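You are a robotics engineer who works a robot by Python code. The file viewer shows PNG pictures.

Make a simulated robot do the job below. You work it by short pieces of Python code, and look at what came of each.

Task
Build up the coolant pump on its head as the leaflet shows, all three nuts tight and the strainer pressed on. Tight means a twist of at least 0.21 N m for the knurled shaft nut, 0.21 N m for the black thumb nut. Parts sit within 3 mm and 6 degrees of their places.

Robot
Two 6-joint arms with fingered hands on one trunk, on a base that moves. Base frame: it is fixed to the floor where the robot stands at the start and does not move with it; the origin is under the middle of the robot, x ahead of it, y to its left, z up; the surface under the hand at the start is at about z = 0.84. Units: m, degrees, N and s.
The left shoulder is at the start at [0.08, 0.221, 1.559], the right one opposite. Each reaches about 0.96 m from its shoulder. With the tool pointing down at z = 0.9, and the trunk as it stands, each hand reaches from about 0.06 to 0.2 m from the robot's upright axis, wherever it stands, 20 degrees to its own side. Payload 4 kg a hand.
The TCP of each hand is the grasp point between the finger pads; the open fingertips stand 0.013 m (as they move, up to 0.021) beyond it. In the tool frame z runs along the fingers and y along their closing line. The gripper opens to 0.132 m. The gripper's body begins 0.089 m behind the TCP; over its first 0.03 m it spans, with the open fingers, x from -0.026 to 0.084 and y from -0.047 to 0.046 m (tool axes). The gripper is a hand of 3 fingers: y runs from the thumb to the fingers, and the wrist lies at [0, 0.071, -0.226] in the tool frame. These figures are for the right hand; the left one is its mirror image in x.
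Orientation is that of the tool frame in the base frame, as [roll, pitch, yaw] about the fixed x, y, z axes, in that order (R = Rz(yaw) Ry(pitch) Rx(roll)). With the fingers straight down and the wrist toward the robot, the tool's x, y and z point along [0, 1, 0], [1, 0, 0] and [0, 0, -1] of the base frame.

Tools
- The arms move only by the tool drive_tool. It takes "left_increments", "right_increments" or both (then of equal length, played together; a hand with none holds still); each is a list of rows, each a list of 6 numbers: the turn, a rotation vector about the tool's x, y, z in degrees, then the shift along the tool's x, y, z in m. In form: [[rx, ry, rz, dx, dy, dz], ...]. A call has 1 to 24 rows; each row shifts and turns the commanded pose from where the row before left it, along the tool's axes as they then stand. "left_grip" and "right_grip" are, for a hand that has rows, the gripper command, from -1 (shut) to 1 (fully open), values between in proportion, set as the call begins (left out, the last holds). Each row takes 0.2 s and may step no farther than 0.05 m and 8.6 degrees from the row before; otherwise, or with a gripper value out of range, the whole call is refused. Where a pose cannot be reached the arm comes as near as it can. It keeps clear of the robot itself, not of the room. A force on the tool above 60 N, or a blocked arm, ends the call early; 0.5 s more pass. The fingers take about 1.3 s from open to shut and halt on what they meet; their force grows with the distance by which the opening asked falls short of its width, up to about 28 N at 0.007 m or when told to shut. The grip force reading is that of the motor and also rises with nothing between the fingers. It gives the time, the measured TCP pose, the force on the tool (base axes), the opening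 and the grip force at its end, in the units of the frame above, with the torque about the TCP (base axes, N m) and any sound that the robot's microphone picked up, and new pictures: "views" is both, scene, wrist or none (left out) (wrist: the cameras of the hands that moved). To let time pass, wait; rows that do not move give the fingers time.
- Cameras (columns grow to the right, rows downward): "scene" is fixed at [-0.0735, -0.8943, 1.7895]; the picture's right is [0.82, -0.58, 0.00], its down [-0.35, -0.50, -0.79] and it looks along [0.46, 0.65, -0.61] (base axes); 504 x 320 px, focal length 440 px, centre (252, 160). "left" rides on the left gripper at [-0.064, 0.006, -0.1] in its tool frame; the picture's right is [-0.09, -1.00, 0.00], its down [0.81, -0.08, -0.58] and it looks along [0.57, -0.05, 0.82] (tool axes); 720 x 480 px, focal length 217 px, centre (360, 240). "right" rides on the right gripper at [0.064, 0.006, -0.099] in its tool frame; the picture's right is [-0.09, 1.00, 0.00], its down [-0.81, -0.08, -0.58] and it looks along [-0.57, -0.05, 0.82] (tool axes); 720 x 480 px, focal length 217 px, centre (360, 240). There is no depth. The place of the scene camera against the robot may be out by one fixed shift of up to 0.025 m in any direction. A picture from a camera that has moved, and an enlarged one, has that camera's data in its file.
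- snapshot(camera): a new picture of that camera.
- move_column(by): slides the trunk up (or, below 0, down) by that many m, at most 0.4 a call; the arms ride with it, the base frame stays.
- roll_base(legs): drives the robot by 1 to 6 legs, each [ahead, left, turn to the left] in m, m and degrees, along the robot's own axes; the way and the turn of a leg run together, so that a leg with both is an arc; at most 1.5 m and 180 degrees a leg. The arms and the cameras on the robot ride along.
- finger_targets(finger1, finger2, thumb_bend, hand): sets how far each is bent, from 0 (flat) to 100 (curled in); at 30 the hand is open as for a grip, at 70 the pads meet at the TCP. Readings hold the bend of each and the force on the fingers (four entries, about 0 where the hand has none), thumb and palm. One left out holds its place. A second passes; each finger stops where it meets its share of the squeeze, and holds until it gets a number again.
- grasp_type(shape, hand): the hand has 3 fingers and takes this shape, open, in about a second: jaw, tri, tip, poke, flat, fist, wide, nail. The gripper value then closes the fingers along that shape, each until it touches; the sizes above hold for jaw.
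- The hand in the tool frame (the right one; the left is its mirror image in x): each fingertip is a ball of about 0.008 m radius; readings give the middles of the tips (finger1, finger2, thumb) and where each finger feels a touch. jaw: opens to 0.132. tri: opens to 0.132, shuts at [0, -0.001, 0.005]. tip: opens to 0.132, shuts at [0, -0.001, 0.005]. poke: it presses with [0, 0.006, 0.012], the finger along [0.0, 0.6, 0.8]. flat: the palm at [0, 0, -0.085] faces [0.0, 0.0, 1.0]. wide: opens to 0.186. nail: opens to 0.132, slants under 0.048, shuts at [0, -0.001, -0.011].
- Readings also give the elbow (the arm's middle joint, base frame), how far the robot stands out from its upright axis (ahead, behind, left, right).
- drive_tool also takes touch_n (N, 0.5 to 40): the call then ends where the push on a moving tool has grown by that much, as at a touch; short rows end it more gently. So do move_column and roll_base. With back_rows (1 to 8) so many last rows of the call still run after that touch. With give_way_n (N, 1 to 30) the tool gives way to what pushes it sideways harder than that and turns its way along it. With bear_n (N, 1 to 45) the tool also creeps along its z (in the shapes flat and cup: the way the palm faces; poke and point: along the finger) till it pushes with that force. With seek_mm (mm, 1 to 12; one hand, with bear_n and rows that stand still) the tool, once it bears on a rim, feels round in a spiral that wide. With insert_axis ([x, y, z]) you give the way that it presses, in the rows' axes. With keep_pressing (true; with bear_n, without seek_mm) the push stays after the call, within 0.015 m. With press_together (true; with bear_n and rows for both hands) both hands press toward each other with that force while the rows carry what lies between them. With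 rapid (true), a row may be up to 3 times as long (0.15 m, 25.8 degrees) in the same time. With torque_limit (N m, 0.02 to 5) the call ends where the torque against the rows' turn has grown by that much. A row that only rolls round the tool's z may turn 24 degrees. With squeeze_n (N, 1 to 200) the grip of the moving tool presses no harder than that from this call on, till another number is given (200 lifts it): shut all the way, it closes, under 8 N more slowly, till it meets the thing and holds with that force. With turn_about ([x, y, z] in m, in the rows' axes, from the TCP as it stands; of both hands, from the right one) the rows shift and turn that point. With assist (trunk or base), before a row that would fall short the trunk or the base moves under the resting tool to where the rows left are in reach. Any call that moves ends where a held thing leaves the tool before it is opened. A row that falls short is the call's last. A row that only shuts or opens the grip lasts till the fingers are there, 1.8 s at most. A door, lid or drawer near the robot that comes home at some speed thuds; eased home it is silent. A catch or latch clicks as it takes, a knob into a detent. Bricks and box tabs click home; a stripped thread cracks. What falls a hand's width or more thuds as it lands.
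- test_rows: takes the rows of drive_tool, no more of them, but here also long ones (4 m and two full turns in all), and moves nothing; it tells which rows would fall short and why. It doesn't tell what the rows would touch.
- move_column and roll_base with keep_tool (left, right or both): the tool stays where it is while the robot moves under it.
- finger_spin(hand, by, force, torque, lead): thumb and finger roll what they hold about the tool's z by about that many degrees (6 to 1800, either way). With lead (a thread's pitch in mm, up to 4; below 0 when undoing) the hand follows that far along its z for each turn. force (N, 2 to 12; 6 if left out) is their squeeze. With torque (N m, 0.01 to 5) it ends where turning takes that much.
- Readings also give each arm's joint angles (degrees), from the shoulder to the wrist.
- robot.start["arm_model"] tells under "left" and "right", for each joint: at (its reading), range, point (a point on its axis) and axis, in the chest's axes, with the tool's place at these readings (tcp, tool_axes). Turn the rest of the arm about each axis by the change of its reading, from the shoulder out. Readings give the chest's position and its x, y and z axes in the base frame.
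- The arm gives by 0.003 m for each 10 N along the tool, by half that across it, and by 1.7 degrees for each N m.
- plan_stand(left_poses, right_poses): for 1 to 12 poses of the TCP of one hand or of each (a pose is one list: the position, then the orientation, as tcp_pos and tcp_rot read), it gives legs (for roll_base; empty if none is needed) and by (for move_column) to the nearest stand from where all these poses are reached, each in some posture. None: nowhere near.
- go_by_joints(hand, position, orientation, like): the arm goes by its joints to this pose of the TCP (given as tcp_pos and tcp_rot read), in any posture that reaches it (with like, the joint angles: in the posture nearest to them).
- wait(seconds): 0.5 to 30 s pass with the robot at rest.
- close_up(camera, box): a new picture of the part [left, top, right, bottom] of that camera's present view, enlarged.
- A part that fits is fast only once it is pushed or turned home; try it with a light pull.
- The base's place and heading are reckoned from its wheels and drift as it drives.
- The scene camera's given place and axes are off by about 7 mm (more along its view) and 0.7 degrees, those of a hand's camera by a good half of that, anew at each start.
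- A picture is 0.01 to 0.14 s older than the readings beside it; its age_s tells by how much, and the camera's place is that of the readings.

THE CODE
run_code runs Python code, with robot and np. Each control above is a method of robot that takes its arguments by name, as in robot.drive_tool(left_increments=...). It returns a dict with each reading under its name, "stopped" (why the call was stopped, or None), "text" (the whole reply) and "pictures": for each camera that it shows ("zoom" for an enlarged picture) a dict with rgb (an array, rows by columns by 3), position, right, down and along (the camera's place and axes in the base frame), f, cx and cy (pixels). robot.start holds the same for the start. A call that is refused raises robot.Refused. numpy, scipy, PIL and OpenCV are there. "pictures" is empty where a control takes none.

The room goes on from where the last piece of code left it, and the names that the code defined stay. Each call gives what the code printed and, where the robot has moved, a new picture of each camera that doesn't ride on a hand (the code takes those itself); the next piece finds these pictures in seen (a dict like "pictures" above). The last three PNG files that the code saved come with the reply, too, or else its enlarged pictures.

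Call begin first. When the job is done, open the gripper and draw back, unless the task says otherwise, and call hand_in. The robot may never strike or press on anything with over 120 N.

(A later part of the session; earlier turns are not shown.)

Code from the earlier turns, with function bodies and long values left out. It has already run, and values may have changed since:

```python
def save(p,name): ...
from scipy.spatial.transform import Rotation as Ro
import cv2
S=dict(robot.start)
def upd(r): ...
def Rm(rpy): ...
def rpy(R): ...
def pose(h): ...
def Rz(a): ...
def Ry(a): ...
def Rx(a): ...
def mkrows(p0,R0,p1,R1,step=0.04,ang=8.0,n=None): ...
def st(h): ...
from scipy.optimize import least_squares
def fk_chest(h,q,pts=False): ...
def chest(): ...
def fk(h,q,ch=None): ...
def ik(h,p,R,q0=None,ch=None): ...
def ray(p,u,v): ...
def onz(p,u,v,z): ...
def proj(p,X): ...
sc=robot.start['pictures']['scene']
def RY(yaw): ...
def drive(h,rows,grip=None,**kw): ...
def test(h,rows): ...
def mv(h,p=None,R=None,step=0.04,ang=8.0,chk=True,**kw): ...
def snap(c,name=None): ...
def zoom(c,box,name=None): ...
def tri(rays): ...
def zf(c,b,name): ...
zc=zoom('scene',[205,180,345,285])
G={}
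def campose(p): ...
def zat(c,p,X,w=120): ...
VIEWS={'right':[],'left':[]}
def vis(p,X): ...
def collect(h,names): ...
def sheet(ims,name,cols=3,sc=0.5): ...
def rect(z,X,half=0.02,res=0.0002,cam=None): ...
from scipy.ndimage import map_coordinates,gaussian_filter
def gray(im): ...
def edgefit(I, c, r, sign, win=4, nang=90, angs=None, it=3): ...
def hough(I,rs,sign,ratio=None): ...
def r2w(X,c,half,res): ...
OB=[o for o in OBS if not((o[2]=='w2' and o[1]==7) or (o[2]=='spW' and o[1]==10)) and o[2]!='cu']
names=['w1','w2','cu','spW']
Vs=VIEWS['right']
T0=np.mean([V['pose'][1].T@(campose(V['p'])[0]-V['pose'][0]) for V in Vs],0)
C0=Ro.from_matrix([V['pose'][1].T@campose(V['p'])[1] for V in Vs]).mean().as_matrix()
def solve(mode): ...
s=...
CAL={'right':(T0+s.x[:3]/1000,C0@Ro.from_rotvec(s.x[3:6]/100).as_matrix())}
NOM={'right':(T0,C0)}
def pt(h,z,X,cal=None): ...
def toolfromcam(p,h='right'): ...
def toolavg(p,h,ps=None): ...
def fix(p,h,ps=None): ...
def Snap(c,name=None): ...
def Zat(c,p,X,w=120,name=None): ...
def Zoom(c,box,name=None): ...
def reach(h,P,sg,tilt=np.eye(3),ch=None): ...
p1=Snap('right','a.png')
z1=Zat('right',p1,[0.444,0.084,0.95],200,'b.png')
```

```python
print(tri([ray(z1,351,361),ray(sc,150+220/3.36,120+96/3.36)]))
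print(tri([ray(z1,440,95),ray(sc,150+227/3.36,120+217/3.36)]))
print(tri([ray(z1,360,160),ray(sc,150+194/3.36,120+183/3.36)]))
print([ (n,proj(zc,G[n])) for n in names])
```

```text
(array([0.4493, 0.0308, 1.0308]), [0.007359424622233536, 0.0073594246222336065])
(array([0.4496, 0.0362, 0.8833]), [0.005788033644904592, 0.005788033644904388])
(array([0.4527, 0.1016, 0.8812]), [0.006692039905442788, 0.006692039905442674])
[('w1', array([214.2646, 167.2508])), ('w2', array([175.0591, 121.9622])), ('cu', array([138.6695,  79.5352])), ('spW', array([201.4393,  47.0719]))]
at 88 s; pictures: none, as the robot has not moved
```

```python
mv('right',[0.57,-0.22,0.97],Ry(-15)@RY(20))
mv('right',[0.57,-0.22,0.95],Ry(-22)@RY(90))
mv('right',[0.57,-0.22,0.97],Ry(-15)@RY(160))
mv('right',[0.52,-0.18,1.09],RY(240))
PV=[]
def pview(P,R):
    mv('right',P,R); upd(robot.wait(seconds=0.5)); p=Snap('right')
    d=dict(p=p,z={})
    for n in('shaft','stR','stL','head'):
        if vis(p,G[n]): d['z'][n]=Zat('right',p,G[n],120 if n!='head' else 180)
    PV.append(d);st('right');return d
G['shaft']=np.array([0.447,0.092,1.025]);G['stR']=np.array([0.445,0.03,1.035]);G['stL']=np.array([0.449,0.154,1.035]);G['head']=np.array([0.447,0.092,0.89])
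pview([0.45,0.02,1.10],RY(-90))
pview([0.45,0.09,1.085],RY(-90))
pview([0.42,0.07,1.085],RY(-135))
sheet([d['p']['rgb'] for d in PV],'a.png',cols=2,sc=1)
```

```text
right pos [0.4527 0.0203 1.0988] rot [-180.0, -0.1, -90.3] F [-0.4, 0.6, 0.3] T [0.03, 0.01, -0.02] w 0.1318 gf 0.0 J [-38.9, 4.6, 0.0, 115.2, -24.1, -87.0, -146.6] stop None
right pos [0.448  0.0899 1.0851] rot [179.9, -0.1, -89.8] F [1.5, 0.7, -0.3] T [-0.03, 0.01, 0.01] w 0.1318 gf 0.2 J [-46.5, 10.3, 0.0, 105.5, -27.9, -86.2, -139.3] stop None
right pos [0.4226 0.071  1.0846] rot [-180.0, 0.2, -135.0] F [-0.4, -0.7, 0.5] T [-0.01, 0.0, -0.01] w 0.1318 gf 0.1 J [-49.7, 12.7, 0.0, 102.2, -43.7, -111.6, -103.1] stop None
at 104 s; pictures: scene, a.png
```

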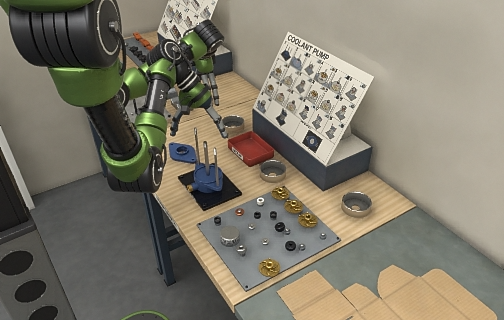

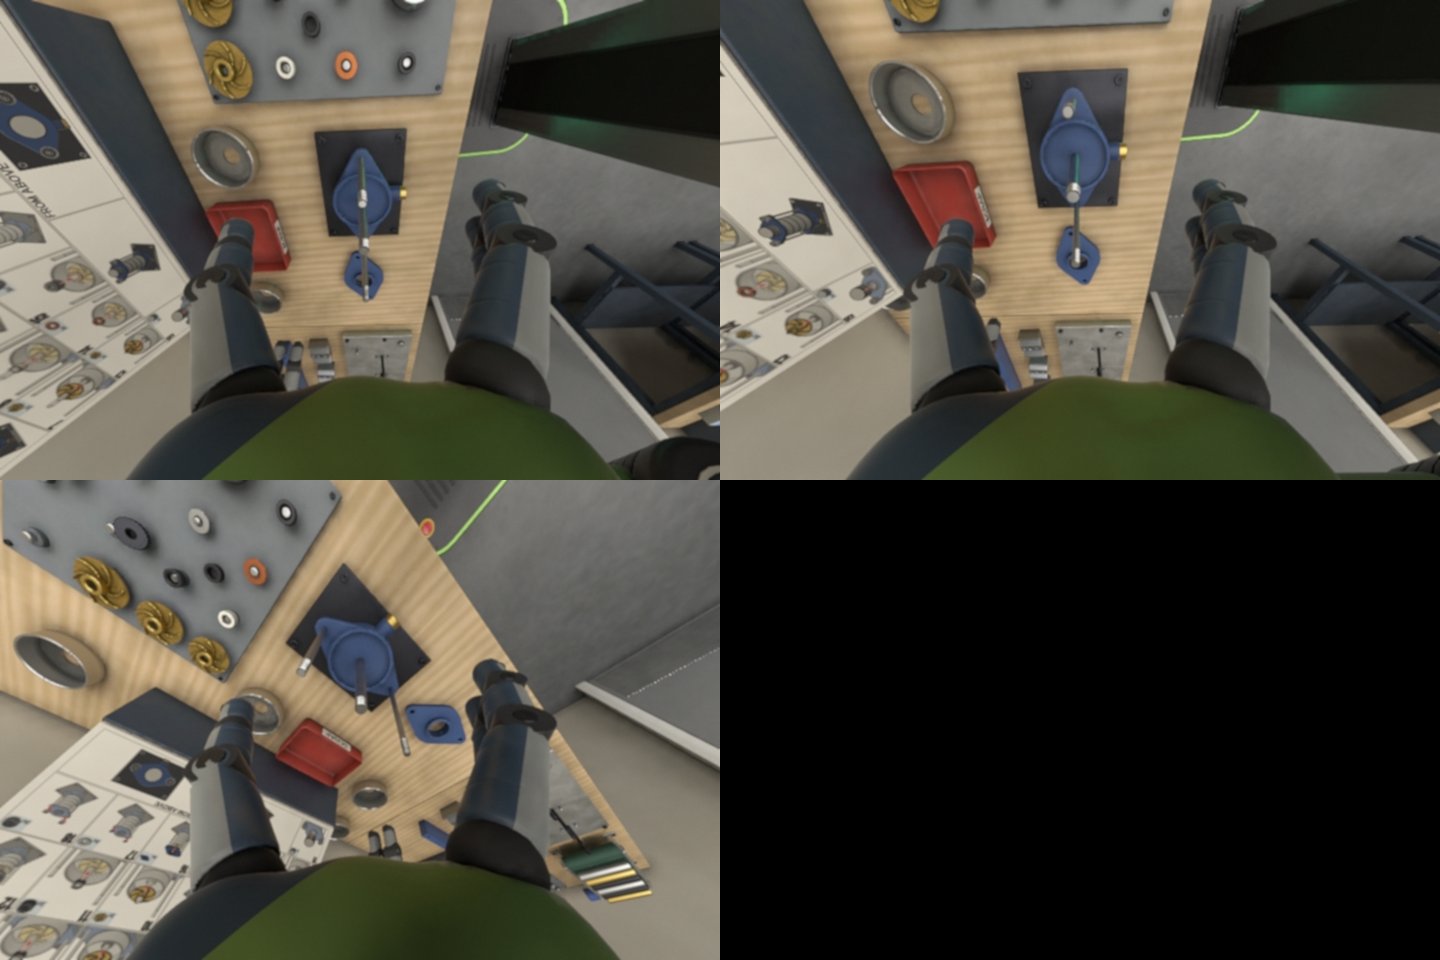

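```python
pview([0.49,0.05,1.075],RY(-135))
pview([0.40,0.05,1.075],RY(-90))
pview([0.51,0.06,1.075],RY(-85))
def crop(z,X,n=240):
    u,v=proj(z,X);u0=int(np.clip(u-n/2,0,z['rgb'].shape[1]-n));v0=int(np.clip(v-n/2,0,z['rgb'].shape[0]-n))
    return z['rgb'][v0:v0+n,u0:u0+n].copy(),(u0,v0)
ims=[];OFF={}
for n in('shaft','stR','stL'):
    for i,d in enumerate(PV):
        im,o=crop(d['z'][n],G[n]);OFF[n,i]=o;ims.append(im)
sheet(ims,'a.png',cols=6,sc=1)
sheet([d['z']['head']['rgb'] for d in PV],'b.png',cols=3,sc=0.7)
```

```text
right pos [0.4887 0.0486 1.0733] rot [179.9, -0.2, -135.0] F [-0.2, -0.7, -0.2] T [0.03, -0.02, -0.03] w 0.1318 gf 0.1 J [-41.8, 16.8, 0.0, 94.7, -41.4, -104.2, -106.4] stop None
right pos [0.399  0.0514 1.0769] rot [-179.7, 0.2, -90.0] F [-0.5, 0.0, 0.2] T [0.02, -0.02, 0.03] w 0.1318 gf 0.1 J [-47.9, 0.5, 0.0, 116.0, -28.6, -87.2, -138.3] stop None
right pos [0.5106 0.0592 1.0737] rot [179.7, 0.1, -85.1] F [-0.9, -0.3, -0.3] T [0.0, 0.0, 0.01] w 0.1318 gf 0.1 J [-37.4, 12.8, 0.0, 100.2, -20.6, -78.6, -149.7] stop None
at 110 s; pictures: scene, a.png, b.png
```

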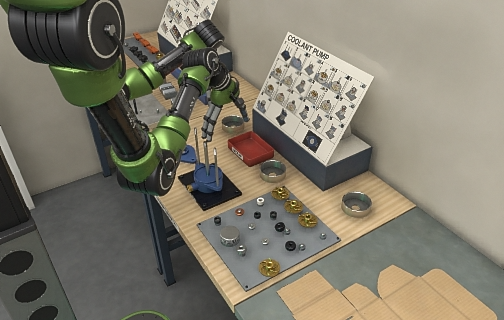

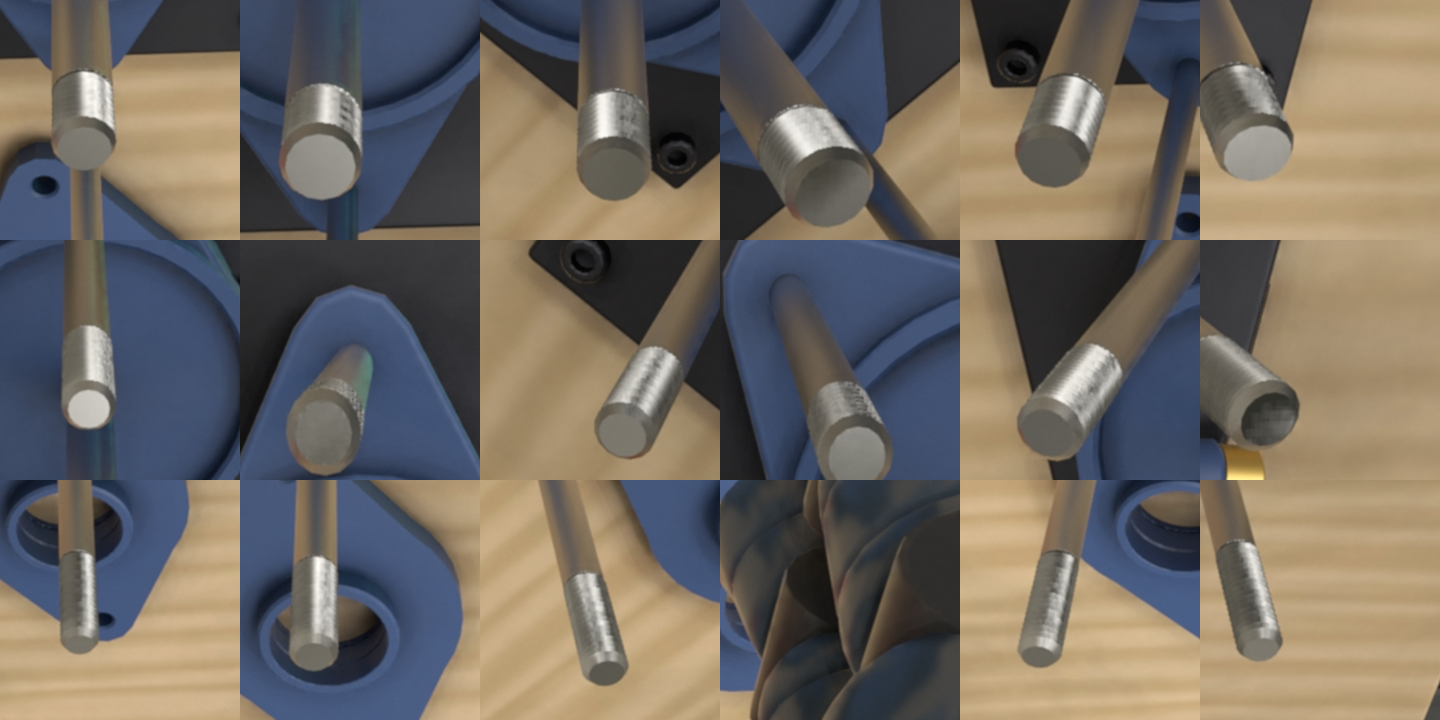

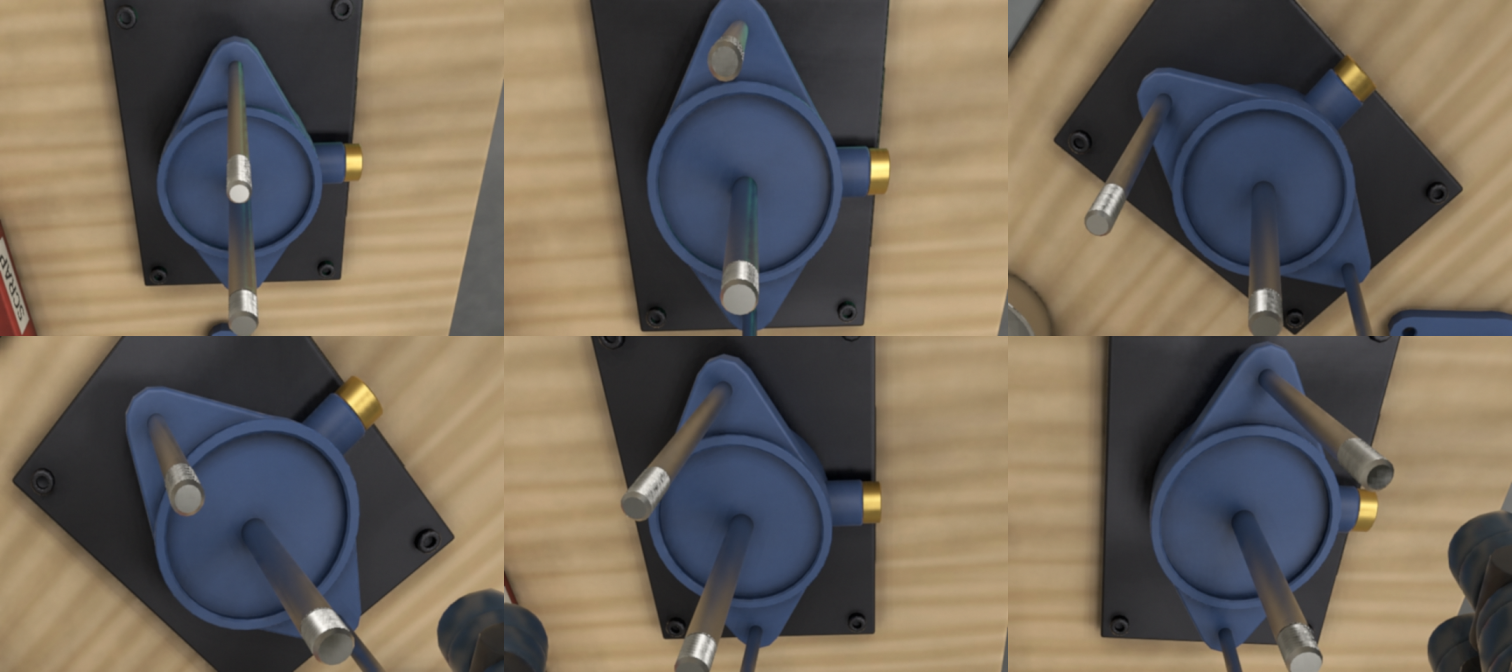

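```python
pk={'shaft':[(83,148),(321,163),(613,173),(831,192),(1052,162),(1255,152)],'stR':[(89,410),(323,438),(621,436),(856,453),(1046,433),(1270,419)],'stL':[(79,643),(313,657),(605,673),None,(1039,655),(1260,648)]}
for r_,(n,L) in enumerate(pk.items()):
    rays=[ray(PV[i]['z'][n],q[0]-240*i+OFF[n,i][0],q[1]-240*r_+OFF[n,i][1]) for i,q in enumerate(L) if q]
    X,e=tri(rays);G[n]=X;print(n,X,np.round(e,4))
ims=[];rays=[]
Xh=np.array([G['shaft'][0],G['shaft'][1],0.90])
for d in PV:
    z=d['z']['head'];im=rect(z,Xh,0.06,0.0003);I=gaussian_filter(im[...,2].astype(float),0.8)
    s_,c,r=hough(I,np.arange(0.034,0.043,0.0003)/0.0003,-1)
    c,r,e,_=edgefit(I,c,r,-1,3);X=r2w(Xh,c,0.06,0.0003);print(X,r*0.0003,e)
    dd=X-z['position'];rays.append((z['position'],dd/np.linalg.norm(dd)))
    cv2.circle(im,(int(c[0]*16),int(c[1]*16)),int(r*16),(0,255,0),1,cv2.LINE_AA,4);ims.append(im)
print(tri(rays));sheet(ims,'a.png',3,1)
```

```text
shaft [0.4541 0.1001 1.0221] [0.0004 0.0014 0.0007 0.0005 0.001  0.0008]
stR [0.4502 0.0364 1.038 ] [0.0005 0.0006 0.0007 0.0003 0.0008 0.001 ]
stL [0.458  0.1637 1.0373] [0.0004 0.0008 0.0008 0.0007 0.0005]
[0.454  0.0989 0.9   ] 0.04086306994794621 0.270508273744704
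[0.4533 0.0987 0.9   ] 0.0409073679680263 0.37718637162591406
[0.4539 0.1004 0.9   ] 0.040893318972108766 0.28642589079873154
[0.4543 0.0998 0.9   ] 0.040897455335015674 0.30583698471662046
[0.4542 0.1005 0.9   ] 0.04089009110949312 0.3133580768333104
[0.4545 0.0987 0.9   ] 0.04097015402799094 0.32419621322889003
(array([0.4541, 0.0998, 0.899 ]), [0.00046025897695248854, 0.0011355372696778376, 0.0007455635472122087, 0.00038611723742864603, 0.0010387259004100995, 0.0007087419015773617])
at 110 s; pictures: a.png
```

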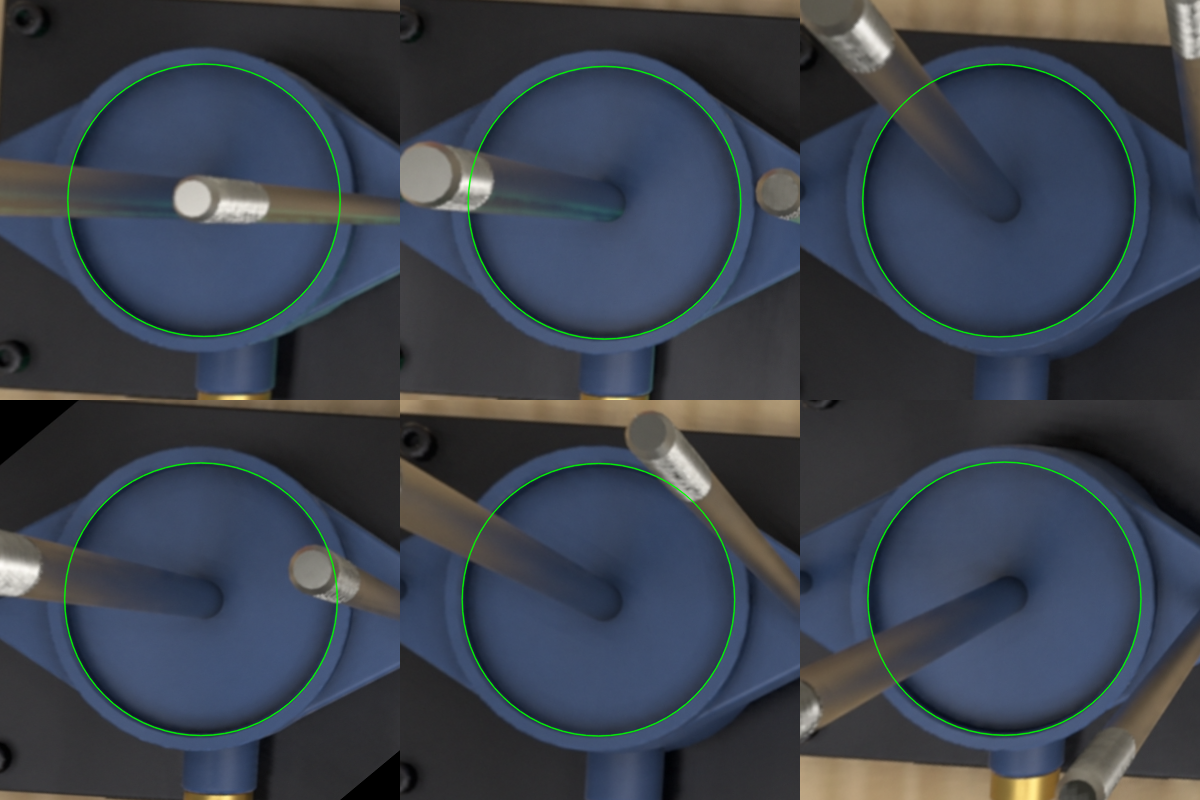

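```python
for V in VIEWS['right']:
    V['zf']={n:fix(z,'right',V['pose']) for n,z in V['z'].items()}; V['pf']=fix(V['p'],'right',V['pose'])
for n in['spA','spB','spC','kn','n1','n2','imp1','imp2','imp3','imp4','str']:
    G[n]=G[n]+[-0.006,0,0.011]
def bright(im,g=0.55): return (255*(im/255.)**g).astype(np.uint8)
ims=[]
for n in['spA','spB','spC','kn','n1','n2']:
    for V in VIEWS['right']:
        ims.append(bright(rect(V['zf'][n],G[n],0.025,0.0005)) if n in V['z'] else np.zeros((100,100,3),np.uint8))
sheet(ims,'a.png',cols=14,sc=1)
ims=[]
for n in['imp1','imp2','imp3','imp4']:
    for V in VIEWS['right']:
        ims.append(rect(V['zf'][n],G[n],0.04,0.0008) if n in V['z'] else np.zeros((100,100,3),np.uint8))
sheet(ims,'b.png',cols=14,sc=1)
print(G)
```

```text
{'w1': array([ 0.45  , -0.2096,  0.861 ]), 'w2': array([ 0.4542, -0.1401,  0.8608]), 'cu': array([ 0.4585, -0.0708,  0.8611]), 'n1': array([ 0.4953, -0.2692,  0.8656]), 'n2': array([ 0.516 , -0.1933,  0.8661]), 'spA': array([ 0.5292, -0.1444,  0.8712]), 'spB': array([ 0.4936, -0.1109,  0.8628]), 'spW': array([ 0.5329, -0.0753,  0.8692]), 'imp1': array([ 0.605 , -0.2202,  0.874 ]), 'imp4': array([ 0.4034, -0.2905,  0.8672]), 'kn': array([ 0.3719, -0.2023,  0.8749]), 'str': array([ 0.3718, -0.1409,  0.8836]), 'spC': array([ 0.3789, -0.0655,  0.8749]), 'peg1': array([ 0.6063, -0.2925,  0.8545]), 'peg2': array([ 0.5276, -0.288 ,  0.8569]), 'peg3': array([ 0.5331, -0.2159,  0.8537]), 'imp2': array([ 0.606, -0.15 ,  0.874]), 'imp3': array([ 0.608, -0.082,  0.874]), 'shaft': array([0.4541, 0.1001, 1.0221]), 'stR': array([0.4502, 0.0364, 1.038 ]), 'stL': array([0.458 , 0.1637, 1.0373]), 'head': array([0.447, 0.092, 0.89 ])}
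at 110 s; pictures: a.png, b.png
```

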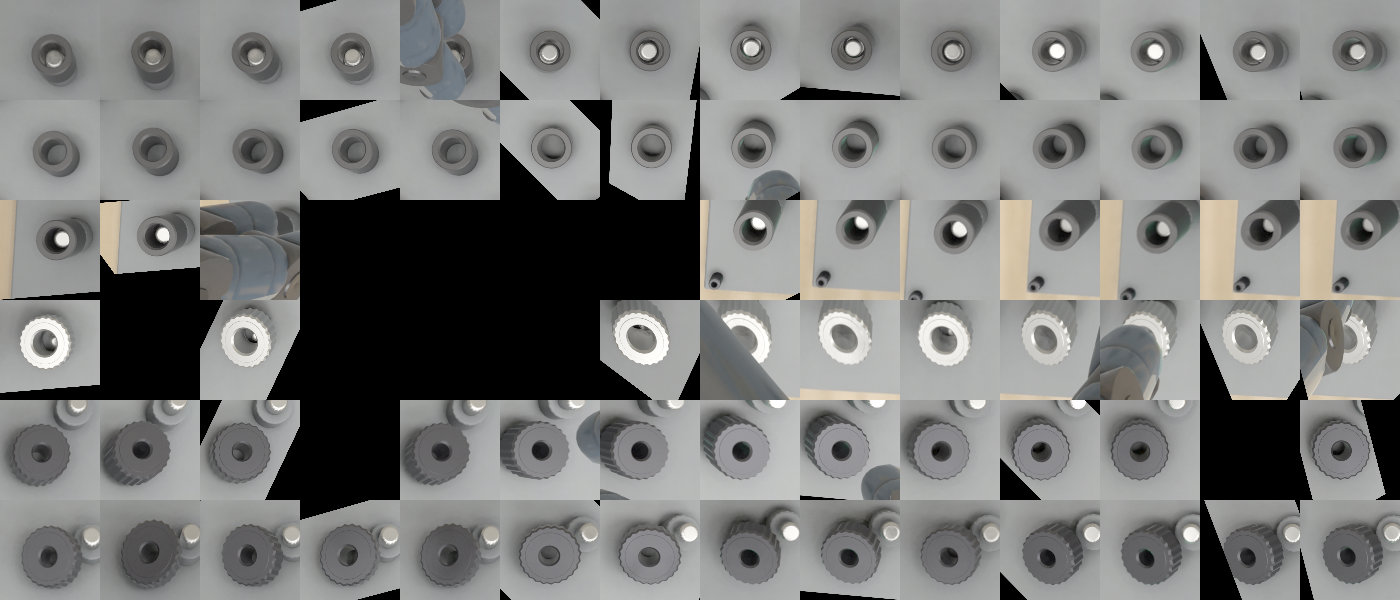

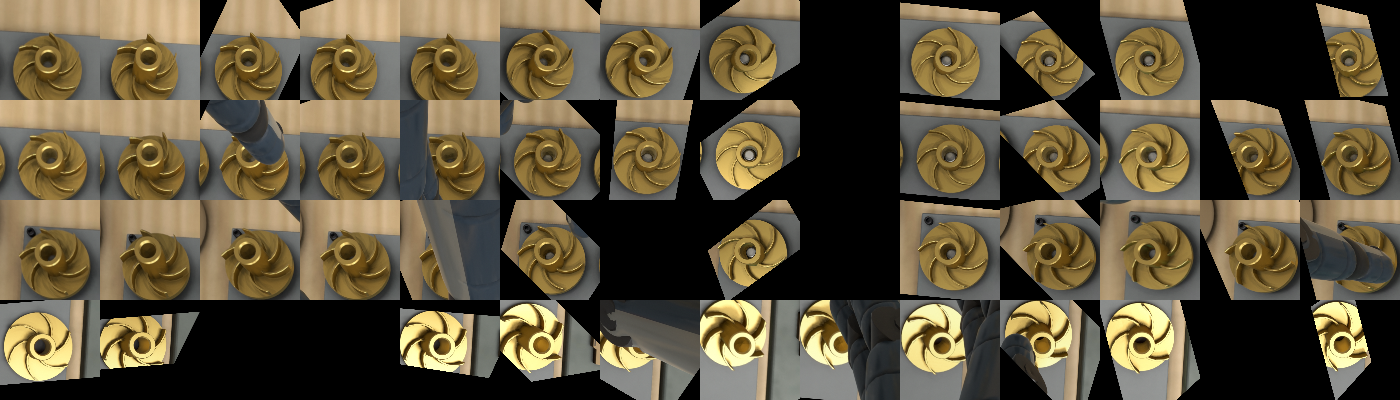

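```python
def rtri(rays,thr=0.0012):
    rays=list(rays)
    while True:
        X,e=tri(rays)
        if max(e)<thr or len(rays)<=3: return X,np.array(e)
        rays.pop(int(np.argmax(e)))
def findring(z,X,rr,sign,half=0.02,res=0.0002,ch=None,g=0.6,ratio=None):
    im=bright(rect(z,X,half,res),g);I=gaussian_filter(gray(im) if ch is None else im[...,ch].astype(float),0.8)
    s_,c,r=hough(I,np.arange(rr[0],rr[1],res)/res,sign,ratio)
    c,r,e,_=edgefit(I,c,r,sign,3);Y=r2w(X,c,half,res)
    im=im.copy();cv2.circle(im,(int(c[0]*16),int(c[1]*16)),int(max(r,1)*16),(0,255,0),1,cv2.LINE_AA,4)
    return Y,r*res,e,im
def toray(z,Y):
    d=Y-z['position'];return z['position'],d/np.linalg.norm(d)
for n,rr in dict(spA=(0.006,0.0072),spB=(0.006,0.0072),spC=(0.006,0.0072),kn=(0.006,0.0075),n1=(0.0042,0.0056),n2=(0.0042,0.0056),imp1=(0.006,0.0075),imp2=(0.006,0.0075),imp3=(0.006,0.0075),imp4=(0.006,0.0075)).items():
    for it in range(2):
        rays=[];rs=[]
        for V in VIEWS['right']:
            if n in V['z']:
                Y,r,e,im=findring(V['zf'][n],G[n],rr,-1,0.02 if it==0 else 0.011)
                if e<0.8: rays.append(toray(V['zf'][n],Y));rs.append(r)
        X,e=rtri(rays);G[n]=X
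    print(n,X,len(e),e.mean().round(4),'r',np.median(rs).round(4))
def ringpts(X,r,n=72):
    a=np.linspace(0,2*np.pi,n);return np.array(X)+np.c_[r*np.cos(a),r*np.sin(a),0*a]
def draw(z,im,P,col=(0,255,0),k=1):
    uv=np.array([proj(z,x) for x in P]);cv2.polylines(im,[((uv*k-0.5)*16).astype(np.int32)],False,col,1,cv2.LINE_AA,4)
def elev(z,X,half=0.02,res=0.0001,ztop=0.01,zbot=0.035,off=0):
    # vertical plane through X (shifted by off toward the camera), facing the camera
    d=np.array(X)-z['position'];d[2]=0;d/=np.linalg.norm(d);s_=np.array([d[1],-d[0],0])
    a=np.arange(-half,half,res);b=np.arange(ztop,-zbot,-res)
    P=np.array(X)-d*off+a[None,:,None]*s_+b[:,None,None]*np.array([0,0,1.])
    c,C=campose(z);q=(P-c)@C
    u=z['cx']+z['f']*q[...,0]/q[...,2]-0.5;v=z['cy']+z['f']*q[...,1]/q[...,2]-0.5
    im=bright(cv2.remap(z['rgb'],u.astype(np.float32),v.astype(np.float32),cv2.INTER_LINEAR),0.7).copy()
    for k in range(0,int(zbot*1000)+1,5):
        y=int((ztop+k/1000)/res);cv2.line(im,(len(a)//2-6,y),(len(a)//2+6,y),(255,0,0),1);cv2.putText(im,str(k),(len(a)//2+8,y+4),0,0.35,(255,0,0))
    return im
ims=[]
for n,i,off in[('spA',1,.010),('spB',1,.010),('spC',8,.010),('spW',1,.010),('kn',8,.013),('n1',7,.014),('n2',1,.014),('imp2',1,.010),('imp2',1,.027),('cu',1,.014),('w1',8,.0105),('imp4',8,.027)]:
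    ims.append(elev(VIEWS['right'][i]['zf'][n],G[n],res=0.00015,off=off))
sheet(ims,'a.png',6,1)
```

```text
spA [ 0.5282 -0.1443  0.8679] 10 0.0005 r 0.0065
spB [ 0.4941 -0.1116  0.8607] 14 0.0004 r 0.0065
spC [ 0.3841 -0.0656  0.8695] 9 0.0006 r 0.0063
kn [ 0.3758 -0.2002  0.8745] 6 0.0005 r 0.0063
n1 [ 0.4946 -0.2649  0.8654] 12 0.0005 r 0.0051
n2 [ 0.5122 -0.1924  0.8676] 13 0.0006 r 0.0045
imp1 [ 0.5983 -0.2187  0.8734] 12 0.0005 r 0.0064
imp2 [ 0.6028 -0.1494  0.8731] 13 0.0004 r 0.0064
imp3 [ 0.6068 -0.0803  0.8736] 10 0.0004 r 0.0063
imp4 [ 0.4064 -0.2847  0.8662] 11 0.0005 r 0.0071
at 110 s; pictures: a.png
```

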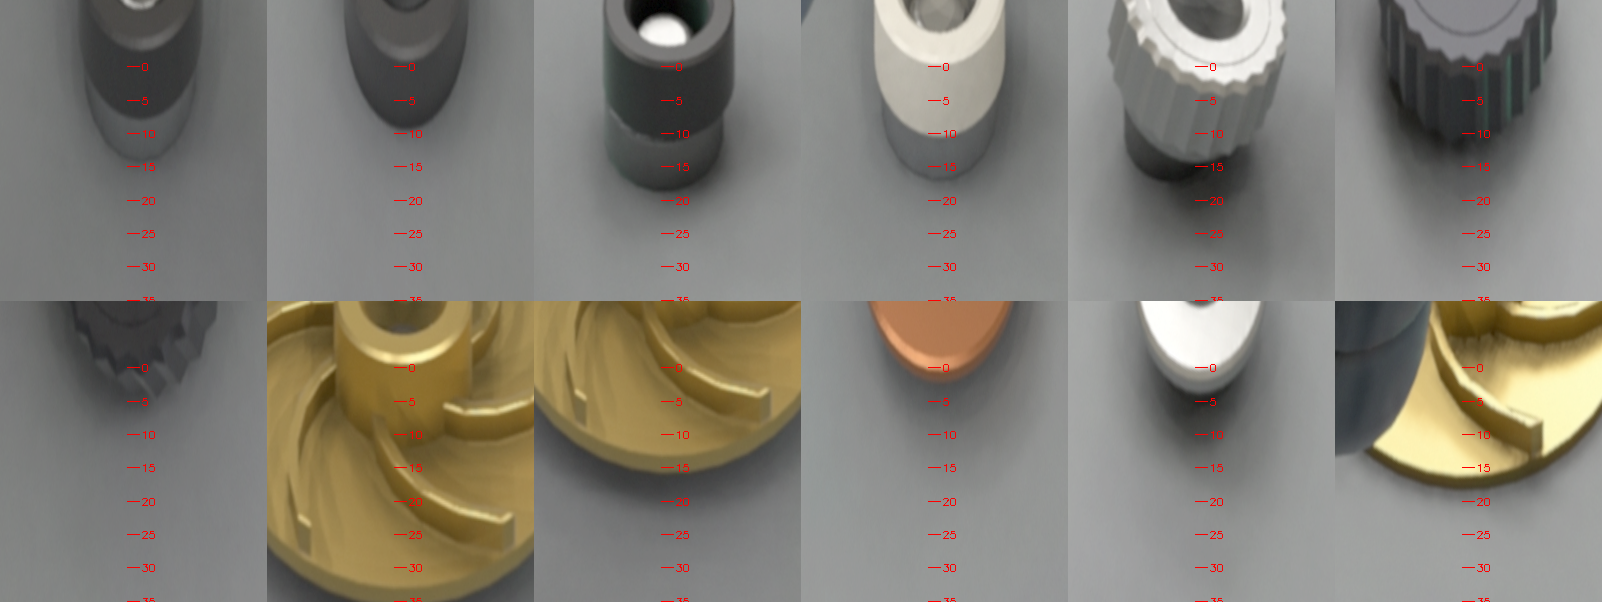

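```python
def segd(a,b,c,d):
    t=np.linspace(0,1,25)[:,None];P=a+(b-a)*t;v=d-c;k=np.clip((P-c)@v/(v@v+1e-12),0,1)[:,None]
    return np.linalg.norm(P-(c+k*v),axis=1).min()
def links(h,q,ch=None):
    c,C=ch or chest();p,R,P=fk_chest(h,q,True);P=[c+C@x for x in P];p=c+C@p;R=C@R
    return [('upper',P[1],P[3],0.085),('fore',P[3],P[5],0.065),('wrist',P[5],p+R@[0,0,-0.135],0.065)]
def leafd(a,b):
    P=a+(b-a)*np.linspace(0,1,15)[:,None]
    y=np.clip(P[:,1],-0.15,0.27);u=np.array([0.148,0.266]);L=np.linalg.norm(u);u/=L
    k=np.clip((P[:,[0,2]]-[0.745,0.94])@u,0,L);Q=np.c_[0.745+k*u[0],y,0.94+k*u[1]]
    B=np.clip(P,[0.745,-0.15,0.8],[0.93,0.27,0.94])
    return min(np.linalg.norm(P-Q,axis=1).min(),np.linalg.norm(P-B,axis=1).min())
def clear(h,p1,R1,n=5,ch=None):
    p0,R0=pose(h);q=S[h+'_joint angles'];rv=Ro.from_matrix(R0.T@R1).as_rotvec();best=(9,)
    for t in np.linspace(1/n,1,n):
        q,e=ik(h,p0+(np.array(p1)-p0)*t,R0@Ro.from_rotvec(rv*t).as_matrix(),q,ch)
        for nm,a,b,r in links(h,q,ch):
            for on in('stR','stL','shaft'):
                best=min(best,(segd(a,b,G[on],G[on]-[0,0,0.15])-r-0.005,nm,on))
            best=min(best,(leafd(a,b)-r,nm,'leaflet'),(min(a[2],b[2])-r-0.87,nm,'table'))
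    return round(best[0],3),best[1],best[2]
def go(h,p=None,R=None,minc=0.015,**kw):
    p0,R0=pose(h);p=p0 if p is None else p;R=R0 if R is None else R
    c=clear(h,p,R)
    if c[0]<minc: print('clearance',c);raise RuntimeError('too close')
    return mv(h,p,R,**kw)
go('right',[0.50,-0.17,1.08],RY(-120))
p=snap('left');t,R=pose('left');c,C=campose(p);print(R.T@(c-t),rpy(R.T@C))
G['cover']=np.array([0.465,0.305,0.855]);G['b3']=onz(p,394,230,0.86);G['b4']=onz(p,405,302,0.86);print(G['b3'],G['b4'],onz(p,358,38,0.855))
print(onz(p,360,252,0.84),onz(p,360,292,0.94))
```

```text
[-0.0661  0.0058 -0.0996] [-35.1002  -0.0923 -95.3167]
[0.7073 0.3429 0.86  ] [0.8876 0.3662 0.86  ] [0.4722 0.3059 0.855 ]
[0.7634 0.2825 0.84  ] [0.7599 0.2833 0.94  ]
at 112 s; pictures: scene
```

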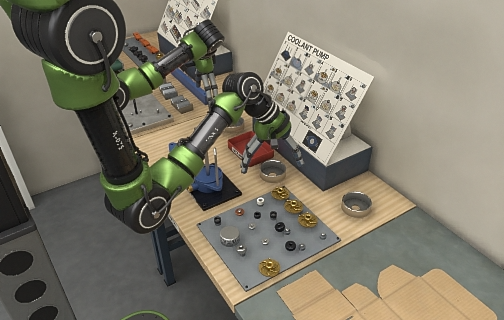

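```python
def leafd(a,b):
    P=a+(b-a)*np.linspace(0,1,15)[:,None]
    y=np.clip(P[:,1],-0.15,0.285);u=np.array([0.148,0.266]);L=np.linalg.norm(u);u/=L
    k=np.clip((P[:,[0,2]]-[0.75,0.94])@u,0,L);Q=np.c_[0.75+k*u[0],y,0.94+k*u[1]]
    B=np.clip(P,[0.75,-0.15,0.8],[0.93,0.285,0.94])
    return min(np.linalg.norm(P-Q,axis=1).min(),np.linalg.norm(P-B,axis=1).min())
G['cover']=np.array([0.472,0.306,0.858]);G['head']=np.array([0.4541,0.1,0.899])
FL=['shaft','stR','stL','head','cover','b3','b4']
for P,R in [([0.64,0.36,0.99],RY(-10)),([0.52,0.33,0.98],RY(-10)),([0.49,0.31,0.98],RY(-70)),([0.50,0.28,1.09],RY(-60)),([0.46,0.17,1.09],RY(-45)),([0.47,0.12,1.09],RY(-90)),([0.53,0.15,1.08],RY(-90)),([0.50,0.24,1.10],Rx(-20)@RY(-70)),([0.52,0.24,1.10],Ry(-20)@RY(-30))]:
    try: go('left',P,R)
    except RuntimeError: continue
    V=collect('left',FL); st('left'); print(list(V['z']))
    if vis(V['p'],G['cover']): V['z']['cover2']=zat('left',V['p'],G['cover'],270)
sheet([V['p']['rgb'] for V in VIEWS['left']],'a.png',3,0.6)
VL=VIEWS['left']
NOM['left']=(np.mean([V['pose'][1].T@(campose(V['p'])[0]-V['pose'][0]) for V in VL],0),Ro.from_matrix([V['pose'][1].T@campose(V['p'])[1] for V in VL]).mean().as_matrix())
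print(NOM['left'][0],rpy(NOM['left'][1]))
ims=[];OFF={}
for n in('shaft','stR','stL'):
    for i,V in enumerate(VL[3:]):
        if n in V['z']: im,o=crop(V['z'][n],G[n]);OFF[n,i]=o
        else: im=np.zeros((240,240,3),np.uint8)
        ims.append(im)
sheet(ims,'b.png',cols=len(VL)-3,sc=1)
```

```text
left pos [0.6407 0.3611 0.9885] rot [179.8, -0.2, -9.8] F [1.0, 1.0, 0.3] T [0.01, -0.03, 0.0] w 0.132 gf 0.0 J [7.5, 27.4, 0.0, 64.6, -38.3, -80.3, -104.5] stop None
['b3', 'b4']
left pos [0.5188 0.3308 0.9819] rot [179.8, -0.2, -9.8] F [-0.2, 0.4, -0.9] T [-0.03, 0.0, -0.01] w 0.132 gf 0.1 J [5.5, 6.9, 0.0, 92.4, -38.2, -87.4, -107.5] stop None
['head', 'cover', 'b3']
left pos [0.4903 0.3098 0.9808] rot [-179.9, 0.3, -70.1] F [-0.7, -0.7, -0.2] T [0.01, 0.01, 0.01] w 0.132 gf 0.1 J [10.4, -5.0, 0.0, 105.6, -7.2, -61.1, -169.4] stop None
['head', 'cover', 'b3', 'b4']
left pos [0.4999 0.2823 1.0914] rot [179.7, 0.0, -60.0] F [-0.3, 0.6, -0.1] T [0.0, 0.0, 0.02] w 0.132 gf 0.0 J [4.0, 0.4, 0.0, 118.9, -16.4, -82.7, -157.3] stop None
['shaft', 'stR', 'stL', 'head', 'cover', 'b3', 'b4']
left pos [0.4597 0.1687 1.0892] rot [-179.7, 0.0, -45.1] F [0.0, 0.7, 0.6] T [-0.01, 0.01, 0.01] w 0.132 gf 0.0 J [-17.6, -1.9, 0.0, 121.0, -35.2, -96.2, -128.8] stop None
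['shaft', 'stR', 'stL', 'head', 'cover', 'b3', 'b4']
left pos [0.4709 0.1179 1.0897] rot [-179.9, -0.1, -89.9] F [-0.2, -0.2, 0.1] T [0.01, 0.01, -0.02] w 0.132 gf 0.0 J [-17.8, -3.3, 0.0, 122.6, -11.5, -80.6, -164.2] stop None
['shaft', 'stR', 'stL', 'head']
left pos [0.5302 0.1516 1.0798] rot [-179.8, -0.2, -89.7] F [-0.5, 0.0, -0.5] T [0.06, 0.0, 0.02] w 0.132 gf 0.0 J [-10.4, 3.3, 0.0, 113.5, -6.9, -77.1, -170.3] stop None
['shaft', 'stR', 'stL', 'head']
left pos [0.4988 0.2376 1.0994] rot [172.6, -18.6, -69.0] F [-0.1, -0.5, -0.8] T [0.0, 0.02, -0.02] w 0.132 gf 0.0 J [11.5, 0.8, 0.0, 118.9, 10.2, -83.9, -162.9] stop None
['shaft', 'stR', 'stL', 'head', 'b3']
left pos [0.5215 0.2417 1.1018] rot [-169.9, -16.9, -31.7] F [0.4, 0.9, 0.5] T [-0.01, 0.0, 0.0] w 0.132 gf 0.0 J [-6.9, -4.4, 0.0, 121.1, -38.9, -80.5, -113.2] stop None
['shaft', 'stR', 'stL', 'head', 'b3', 'b4']
[-0.0643  0.0052 -0.0995] [-35.0911  -0.0042 -95.2785]
at 129 s; pictures: scene, a.png, b.png
```

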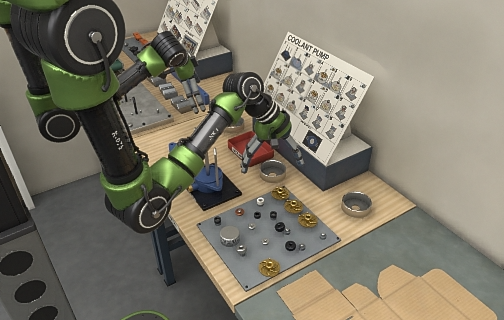

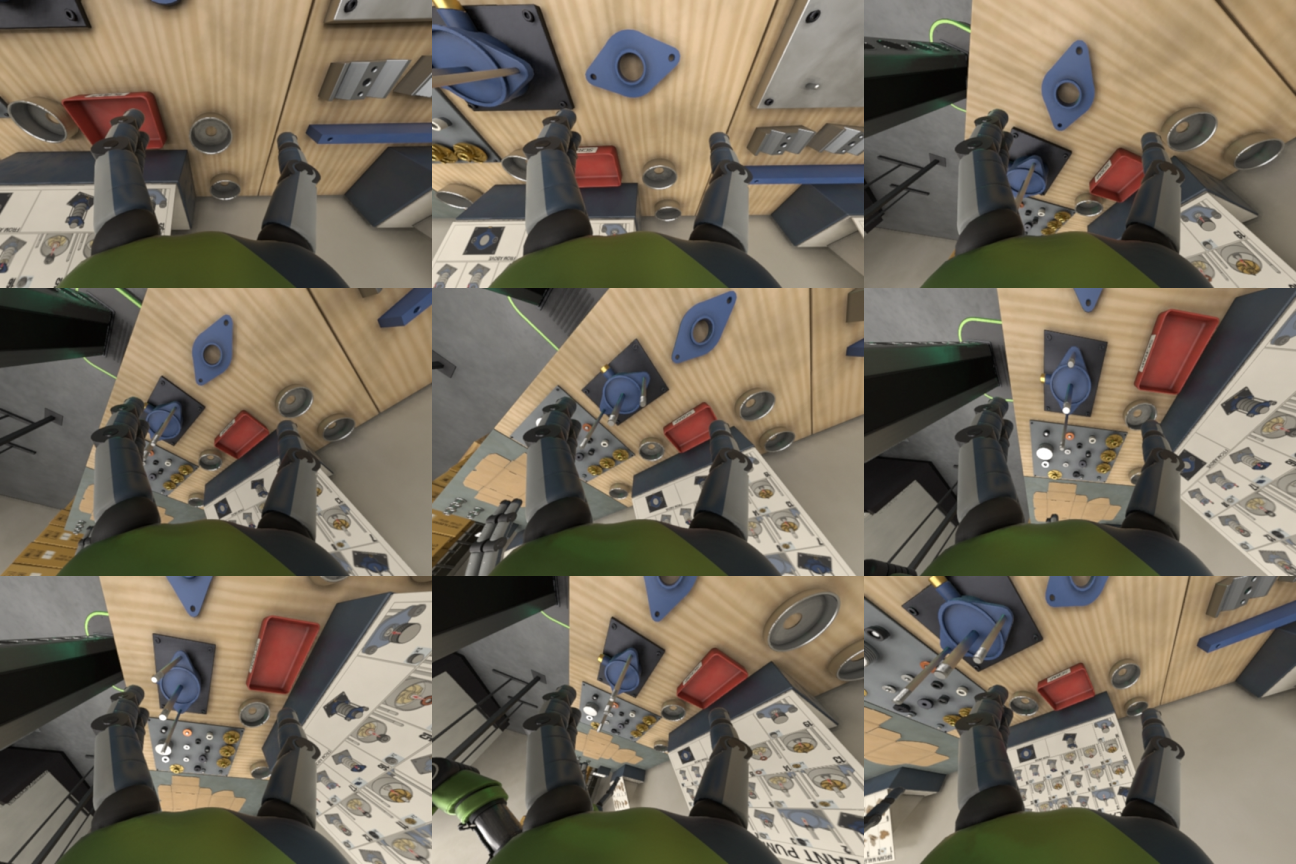

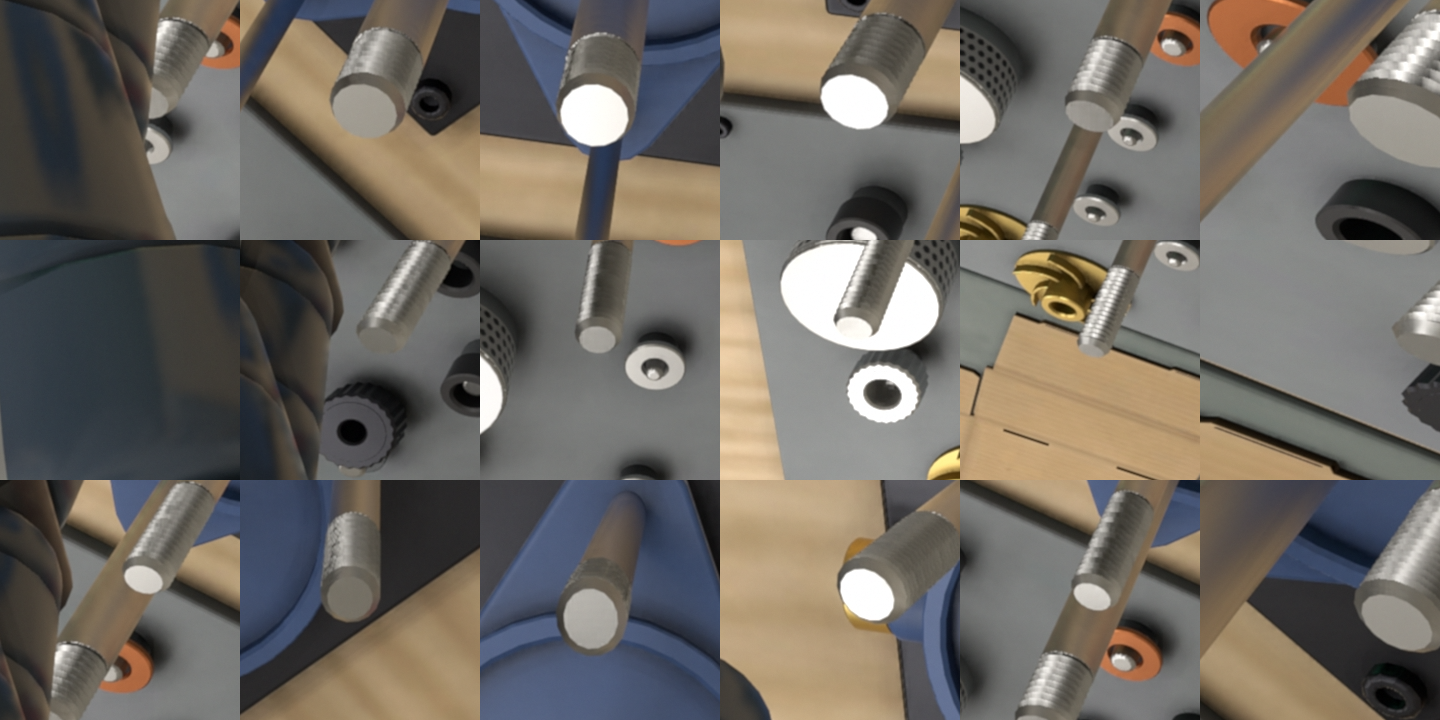

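```python
pk={'shaft':[None,(367,110),(594,115),(854,100),(1089,115),None],'stR':[None,(381,337),(598,338),(854,326),(1094,348),None],'stL':[(143,578),(349,597),(591,618),(866,594),(1092,597),(1397,622)]}
OL=[]
for r_,(n,L) in enumerate(pk.items()):
    for i,q in enumerate(L):
        if q:
            z=VL[3+i]['z'][n];u=q[0]-240*i+OFF[n,i][0];v=q[1]-240*r_+OFF[n,i][1]
            OL.append((3+i,n,np.array([(u-z['cx'])/z['f'],(v-z['cy'])/z['f'],1])))
for i,V in enumerate(VL):
    if 'head' in V['z'] and i>=4:
        z=V['z']['head'];Y,r,e,im=findring(z,G['head'],(0.039,0.043),-1,0.06,0.0003,ch=2,g=1)
        print(i,Y,r,e)
        if e<0.6: OL.append((i,'head',(Y-z['position'])@campose(z)[1]))
TP=[toolavg(V['p'],'left',V['pose']) for V in VL]
def f(x):
    T=NOM['left'][0]+x[:3]/1000;C=NOM['left'][1]@Ro.from_rotvec(x[3:6]/100).as_matrix();res=[]
    for i,n,d in OL:
        t,R=TP[i];o=t+R@T;dd=R@C@d;dd/=np.linalg.norm(dd);X=G[n]
        res+=list(((X-o)-dd*(dd@(X-o)))*1000)
    return np.array(res)
s=least_squares(f,np.zeros(6),loss='soft_l1');print('rms',np.sqrt((s.fun**2).sum()/len(OL)),s.x[:3],np.degrees(s.x[3:]/100))
CAL['left']=(NOM['left'][0]+s.x[:3]/1000,NOM['left'][1]@Ro.from_rotvec(s.x[3:6]/100).as_matrix())
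for V in VL: V['zf']={n:fix(z,'left',V['pose']) for n,z in V['z'].items()}; V['pf']=fix(V['p'],'left',V['pose'])
ims=[]
for n,k,hf in[('cover','cover2',0.09),('b3','b3',0.06),('b4','b4',0.06)]:
    L=[rect(V['zf'][k],G[n],hf,hf/140) for V in VL if k in V['z']][:5]
    ims+=L+[np.zeros((280,280,3),np.uint8)]*(5-len(L))
sheet(ims,'a.png',5,1)
```

```text
4 [0.4536 0.0994 0.899 ] 0.0399826249731326 0.23267515105084507
5 [0.452  0.0988 0.899 ] 0.04015865698417589 0.2872381513985638
6 [0.4547 0.1013 0.899 ] 0.03989824628365743 0.26883555682371707
7 [0.4544 0.0993 0.899 ] 0.040258879478856244 0.2517054886083798
8 [0.4592 0.1022 0.899 ] 0.0398572346319574 0.23534511215282805
rms 0.5076913376924127 [ -3.6513  -0.4368 -10.1363] [-0.0071  0.1885  0.2423]
at 129 s; pictures: a.png
```

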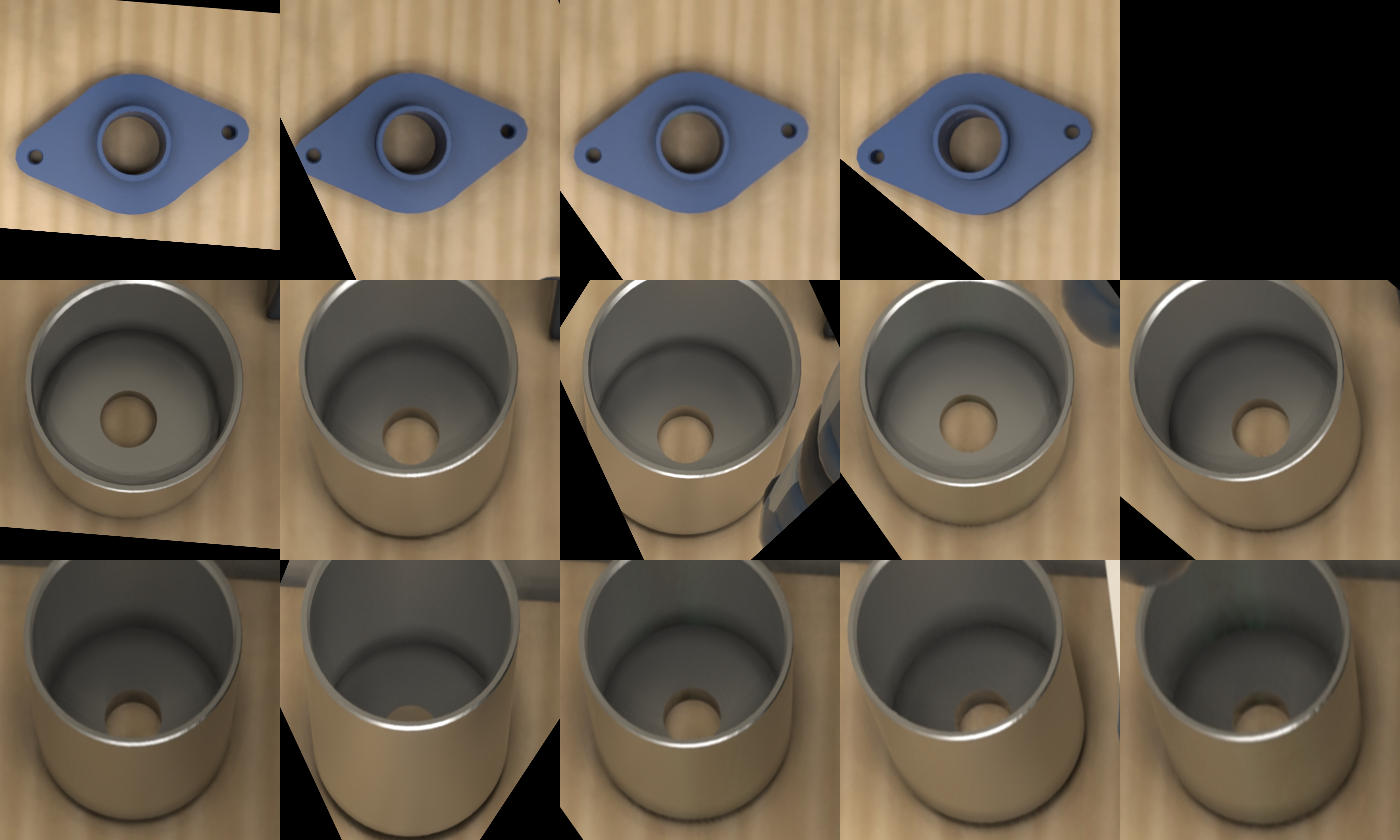

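```python
TPR=[toolavg(V['p'],'right',V['pose']) for V in Vs]
def f(x,use):
    T=T0+x[:3]/1000;C=C0@Ro.from_rotvec(x[3:6]/100).as_matrix();res=[]
    for h,i,n,d,r in OB:
        k=names.index(n);X=G[n]+x[6+3*k:9+3*k]/1000
        d=d/d[2];d=np.r_[d[:2]*(1+use[0]*x[18]/100+use[1]*x[19]/100*(d[:2]@d[:2])),1]
        t,R=TPR[i];o=t+R@T;dd=R@C@d;dd/=np.linalg.norm(dd)
        res+=list(((X-o)-dd*(dd@(X-o)))*1000)
    return np.r_[res,x[18:]*1e-3]
for use in[(0,0),(1,0),(1,1)]:
    s_=least_squares(f,np.zeros(20),loss='soft_l1',args=(use,));print(use,np.sqrt((s_.fun**2).sum()/len(OB)),s_.x[:3],s_.x[18:],s_.x[6:9])
ims=[]
for n in('b3','b4'):
    G[n][2]=0.874
    for it in range(2):
        rays=[];rs=[]
        for V in VL:
            if n in V['z'] and V is not VL[-1]:
                Y,r,e,im=findring(V['zf'][n],G[n],(0.038,0.045),-1,0.07,0.0004,g=1)
                if e<0.8: rays.append(toray(V['zf'][n],Y));rs.append(r)
        X,e=rtri(rays);G[n]=X
    print(n,X,e,np.round(rs,4))
rays=[];rs=[]
for V in VL:
    if 'cover2' in V['z']:
        Y,r,e,im=findring(V['zf']['cover2'],G['cover'],(0.018,0.022),-1,0.04,0.0003,ch=2,g=1);rays.append(toray(V['zf']['cover2'],Y));rs.append(r)
G['cover'],e=tri(rays);print(G['cover'],e,rs)
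ims=[elev(VL[2]['zf']['b3'],G['b3'],half=0.05,res=0.0002,ztop=0.01,zbot=0.045,off=0.044),elev(VL[2]['zf']['b4'],G['b4'],half=0.05,res=0.0002,ztop=0.01,zbot=0.045,off=0.044),rect(VL[0]['zf']['b3'],G['b3'],0.05,0.0002)]
sheet(ims,'a.png',3,1)
```

```text
(0, 0) 0.44093180643123675 [  2.878    0.7685 -11.3141] [0. 0.] [-0. -0. -0.]
(1, 0) 0.43407432164494136 [  3.1562   0.7448 -11.7777] [-0.3607  0.    ] [0.0682 0.0247 0.0816]
(1, 1) 0.41040575663193274 [  4.4144   0.5133 -14.0558] [-1.3    -0.7937] [ 0.0499 -0.0317  0.1728]
b3 [0.715  0.3475 0.8714] [0.0008 0.0003 0.0003 0.0007 0.0002 0.0006] [0.0413 0.042  0.0419 0.0419 0.042  0.0413]
b4 [0.8958 0.3701 0.8728] [0.0009 0.0005 0.0008 0.0006] [0.0409 0.0412 0.0409 0.0409]
[0.4699 0.3109 0.8639] [0.000714267288999261, 9.370015852159251e-05, 0.0005470170556539329, 0.00021709581138221003] [np.float64(0.020565024980574005), np.float64(0.020570766707658443), np.float64(0.02036784206420297), np.float64(0.020412785730983356)]
at 129 s; pictures: a.png
```

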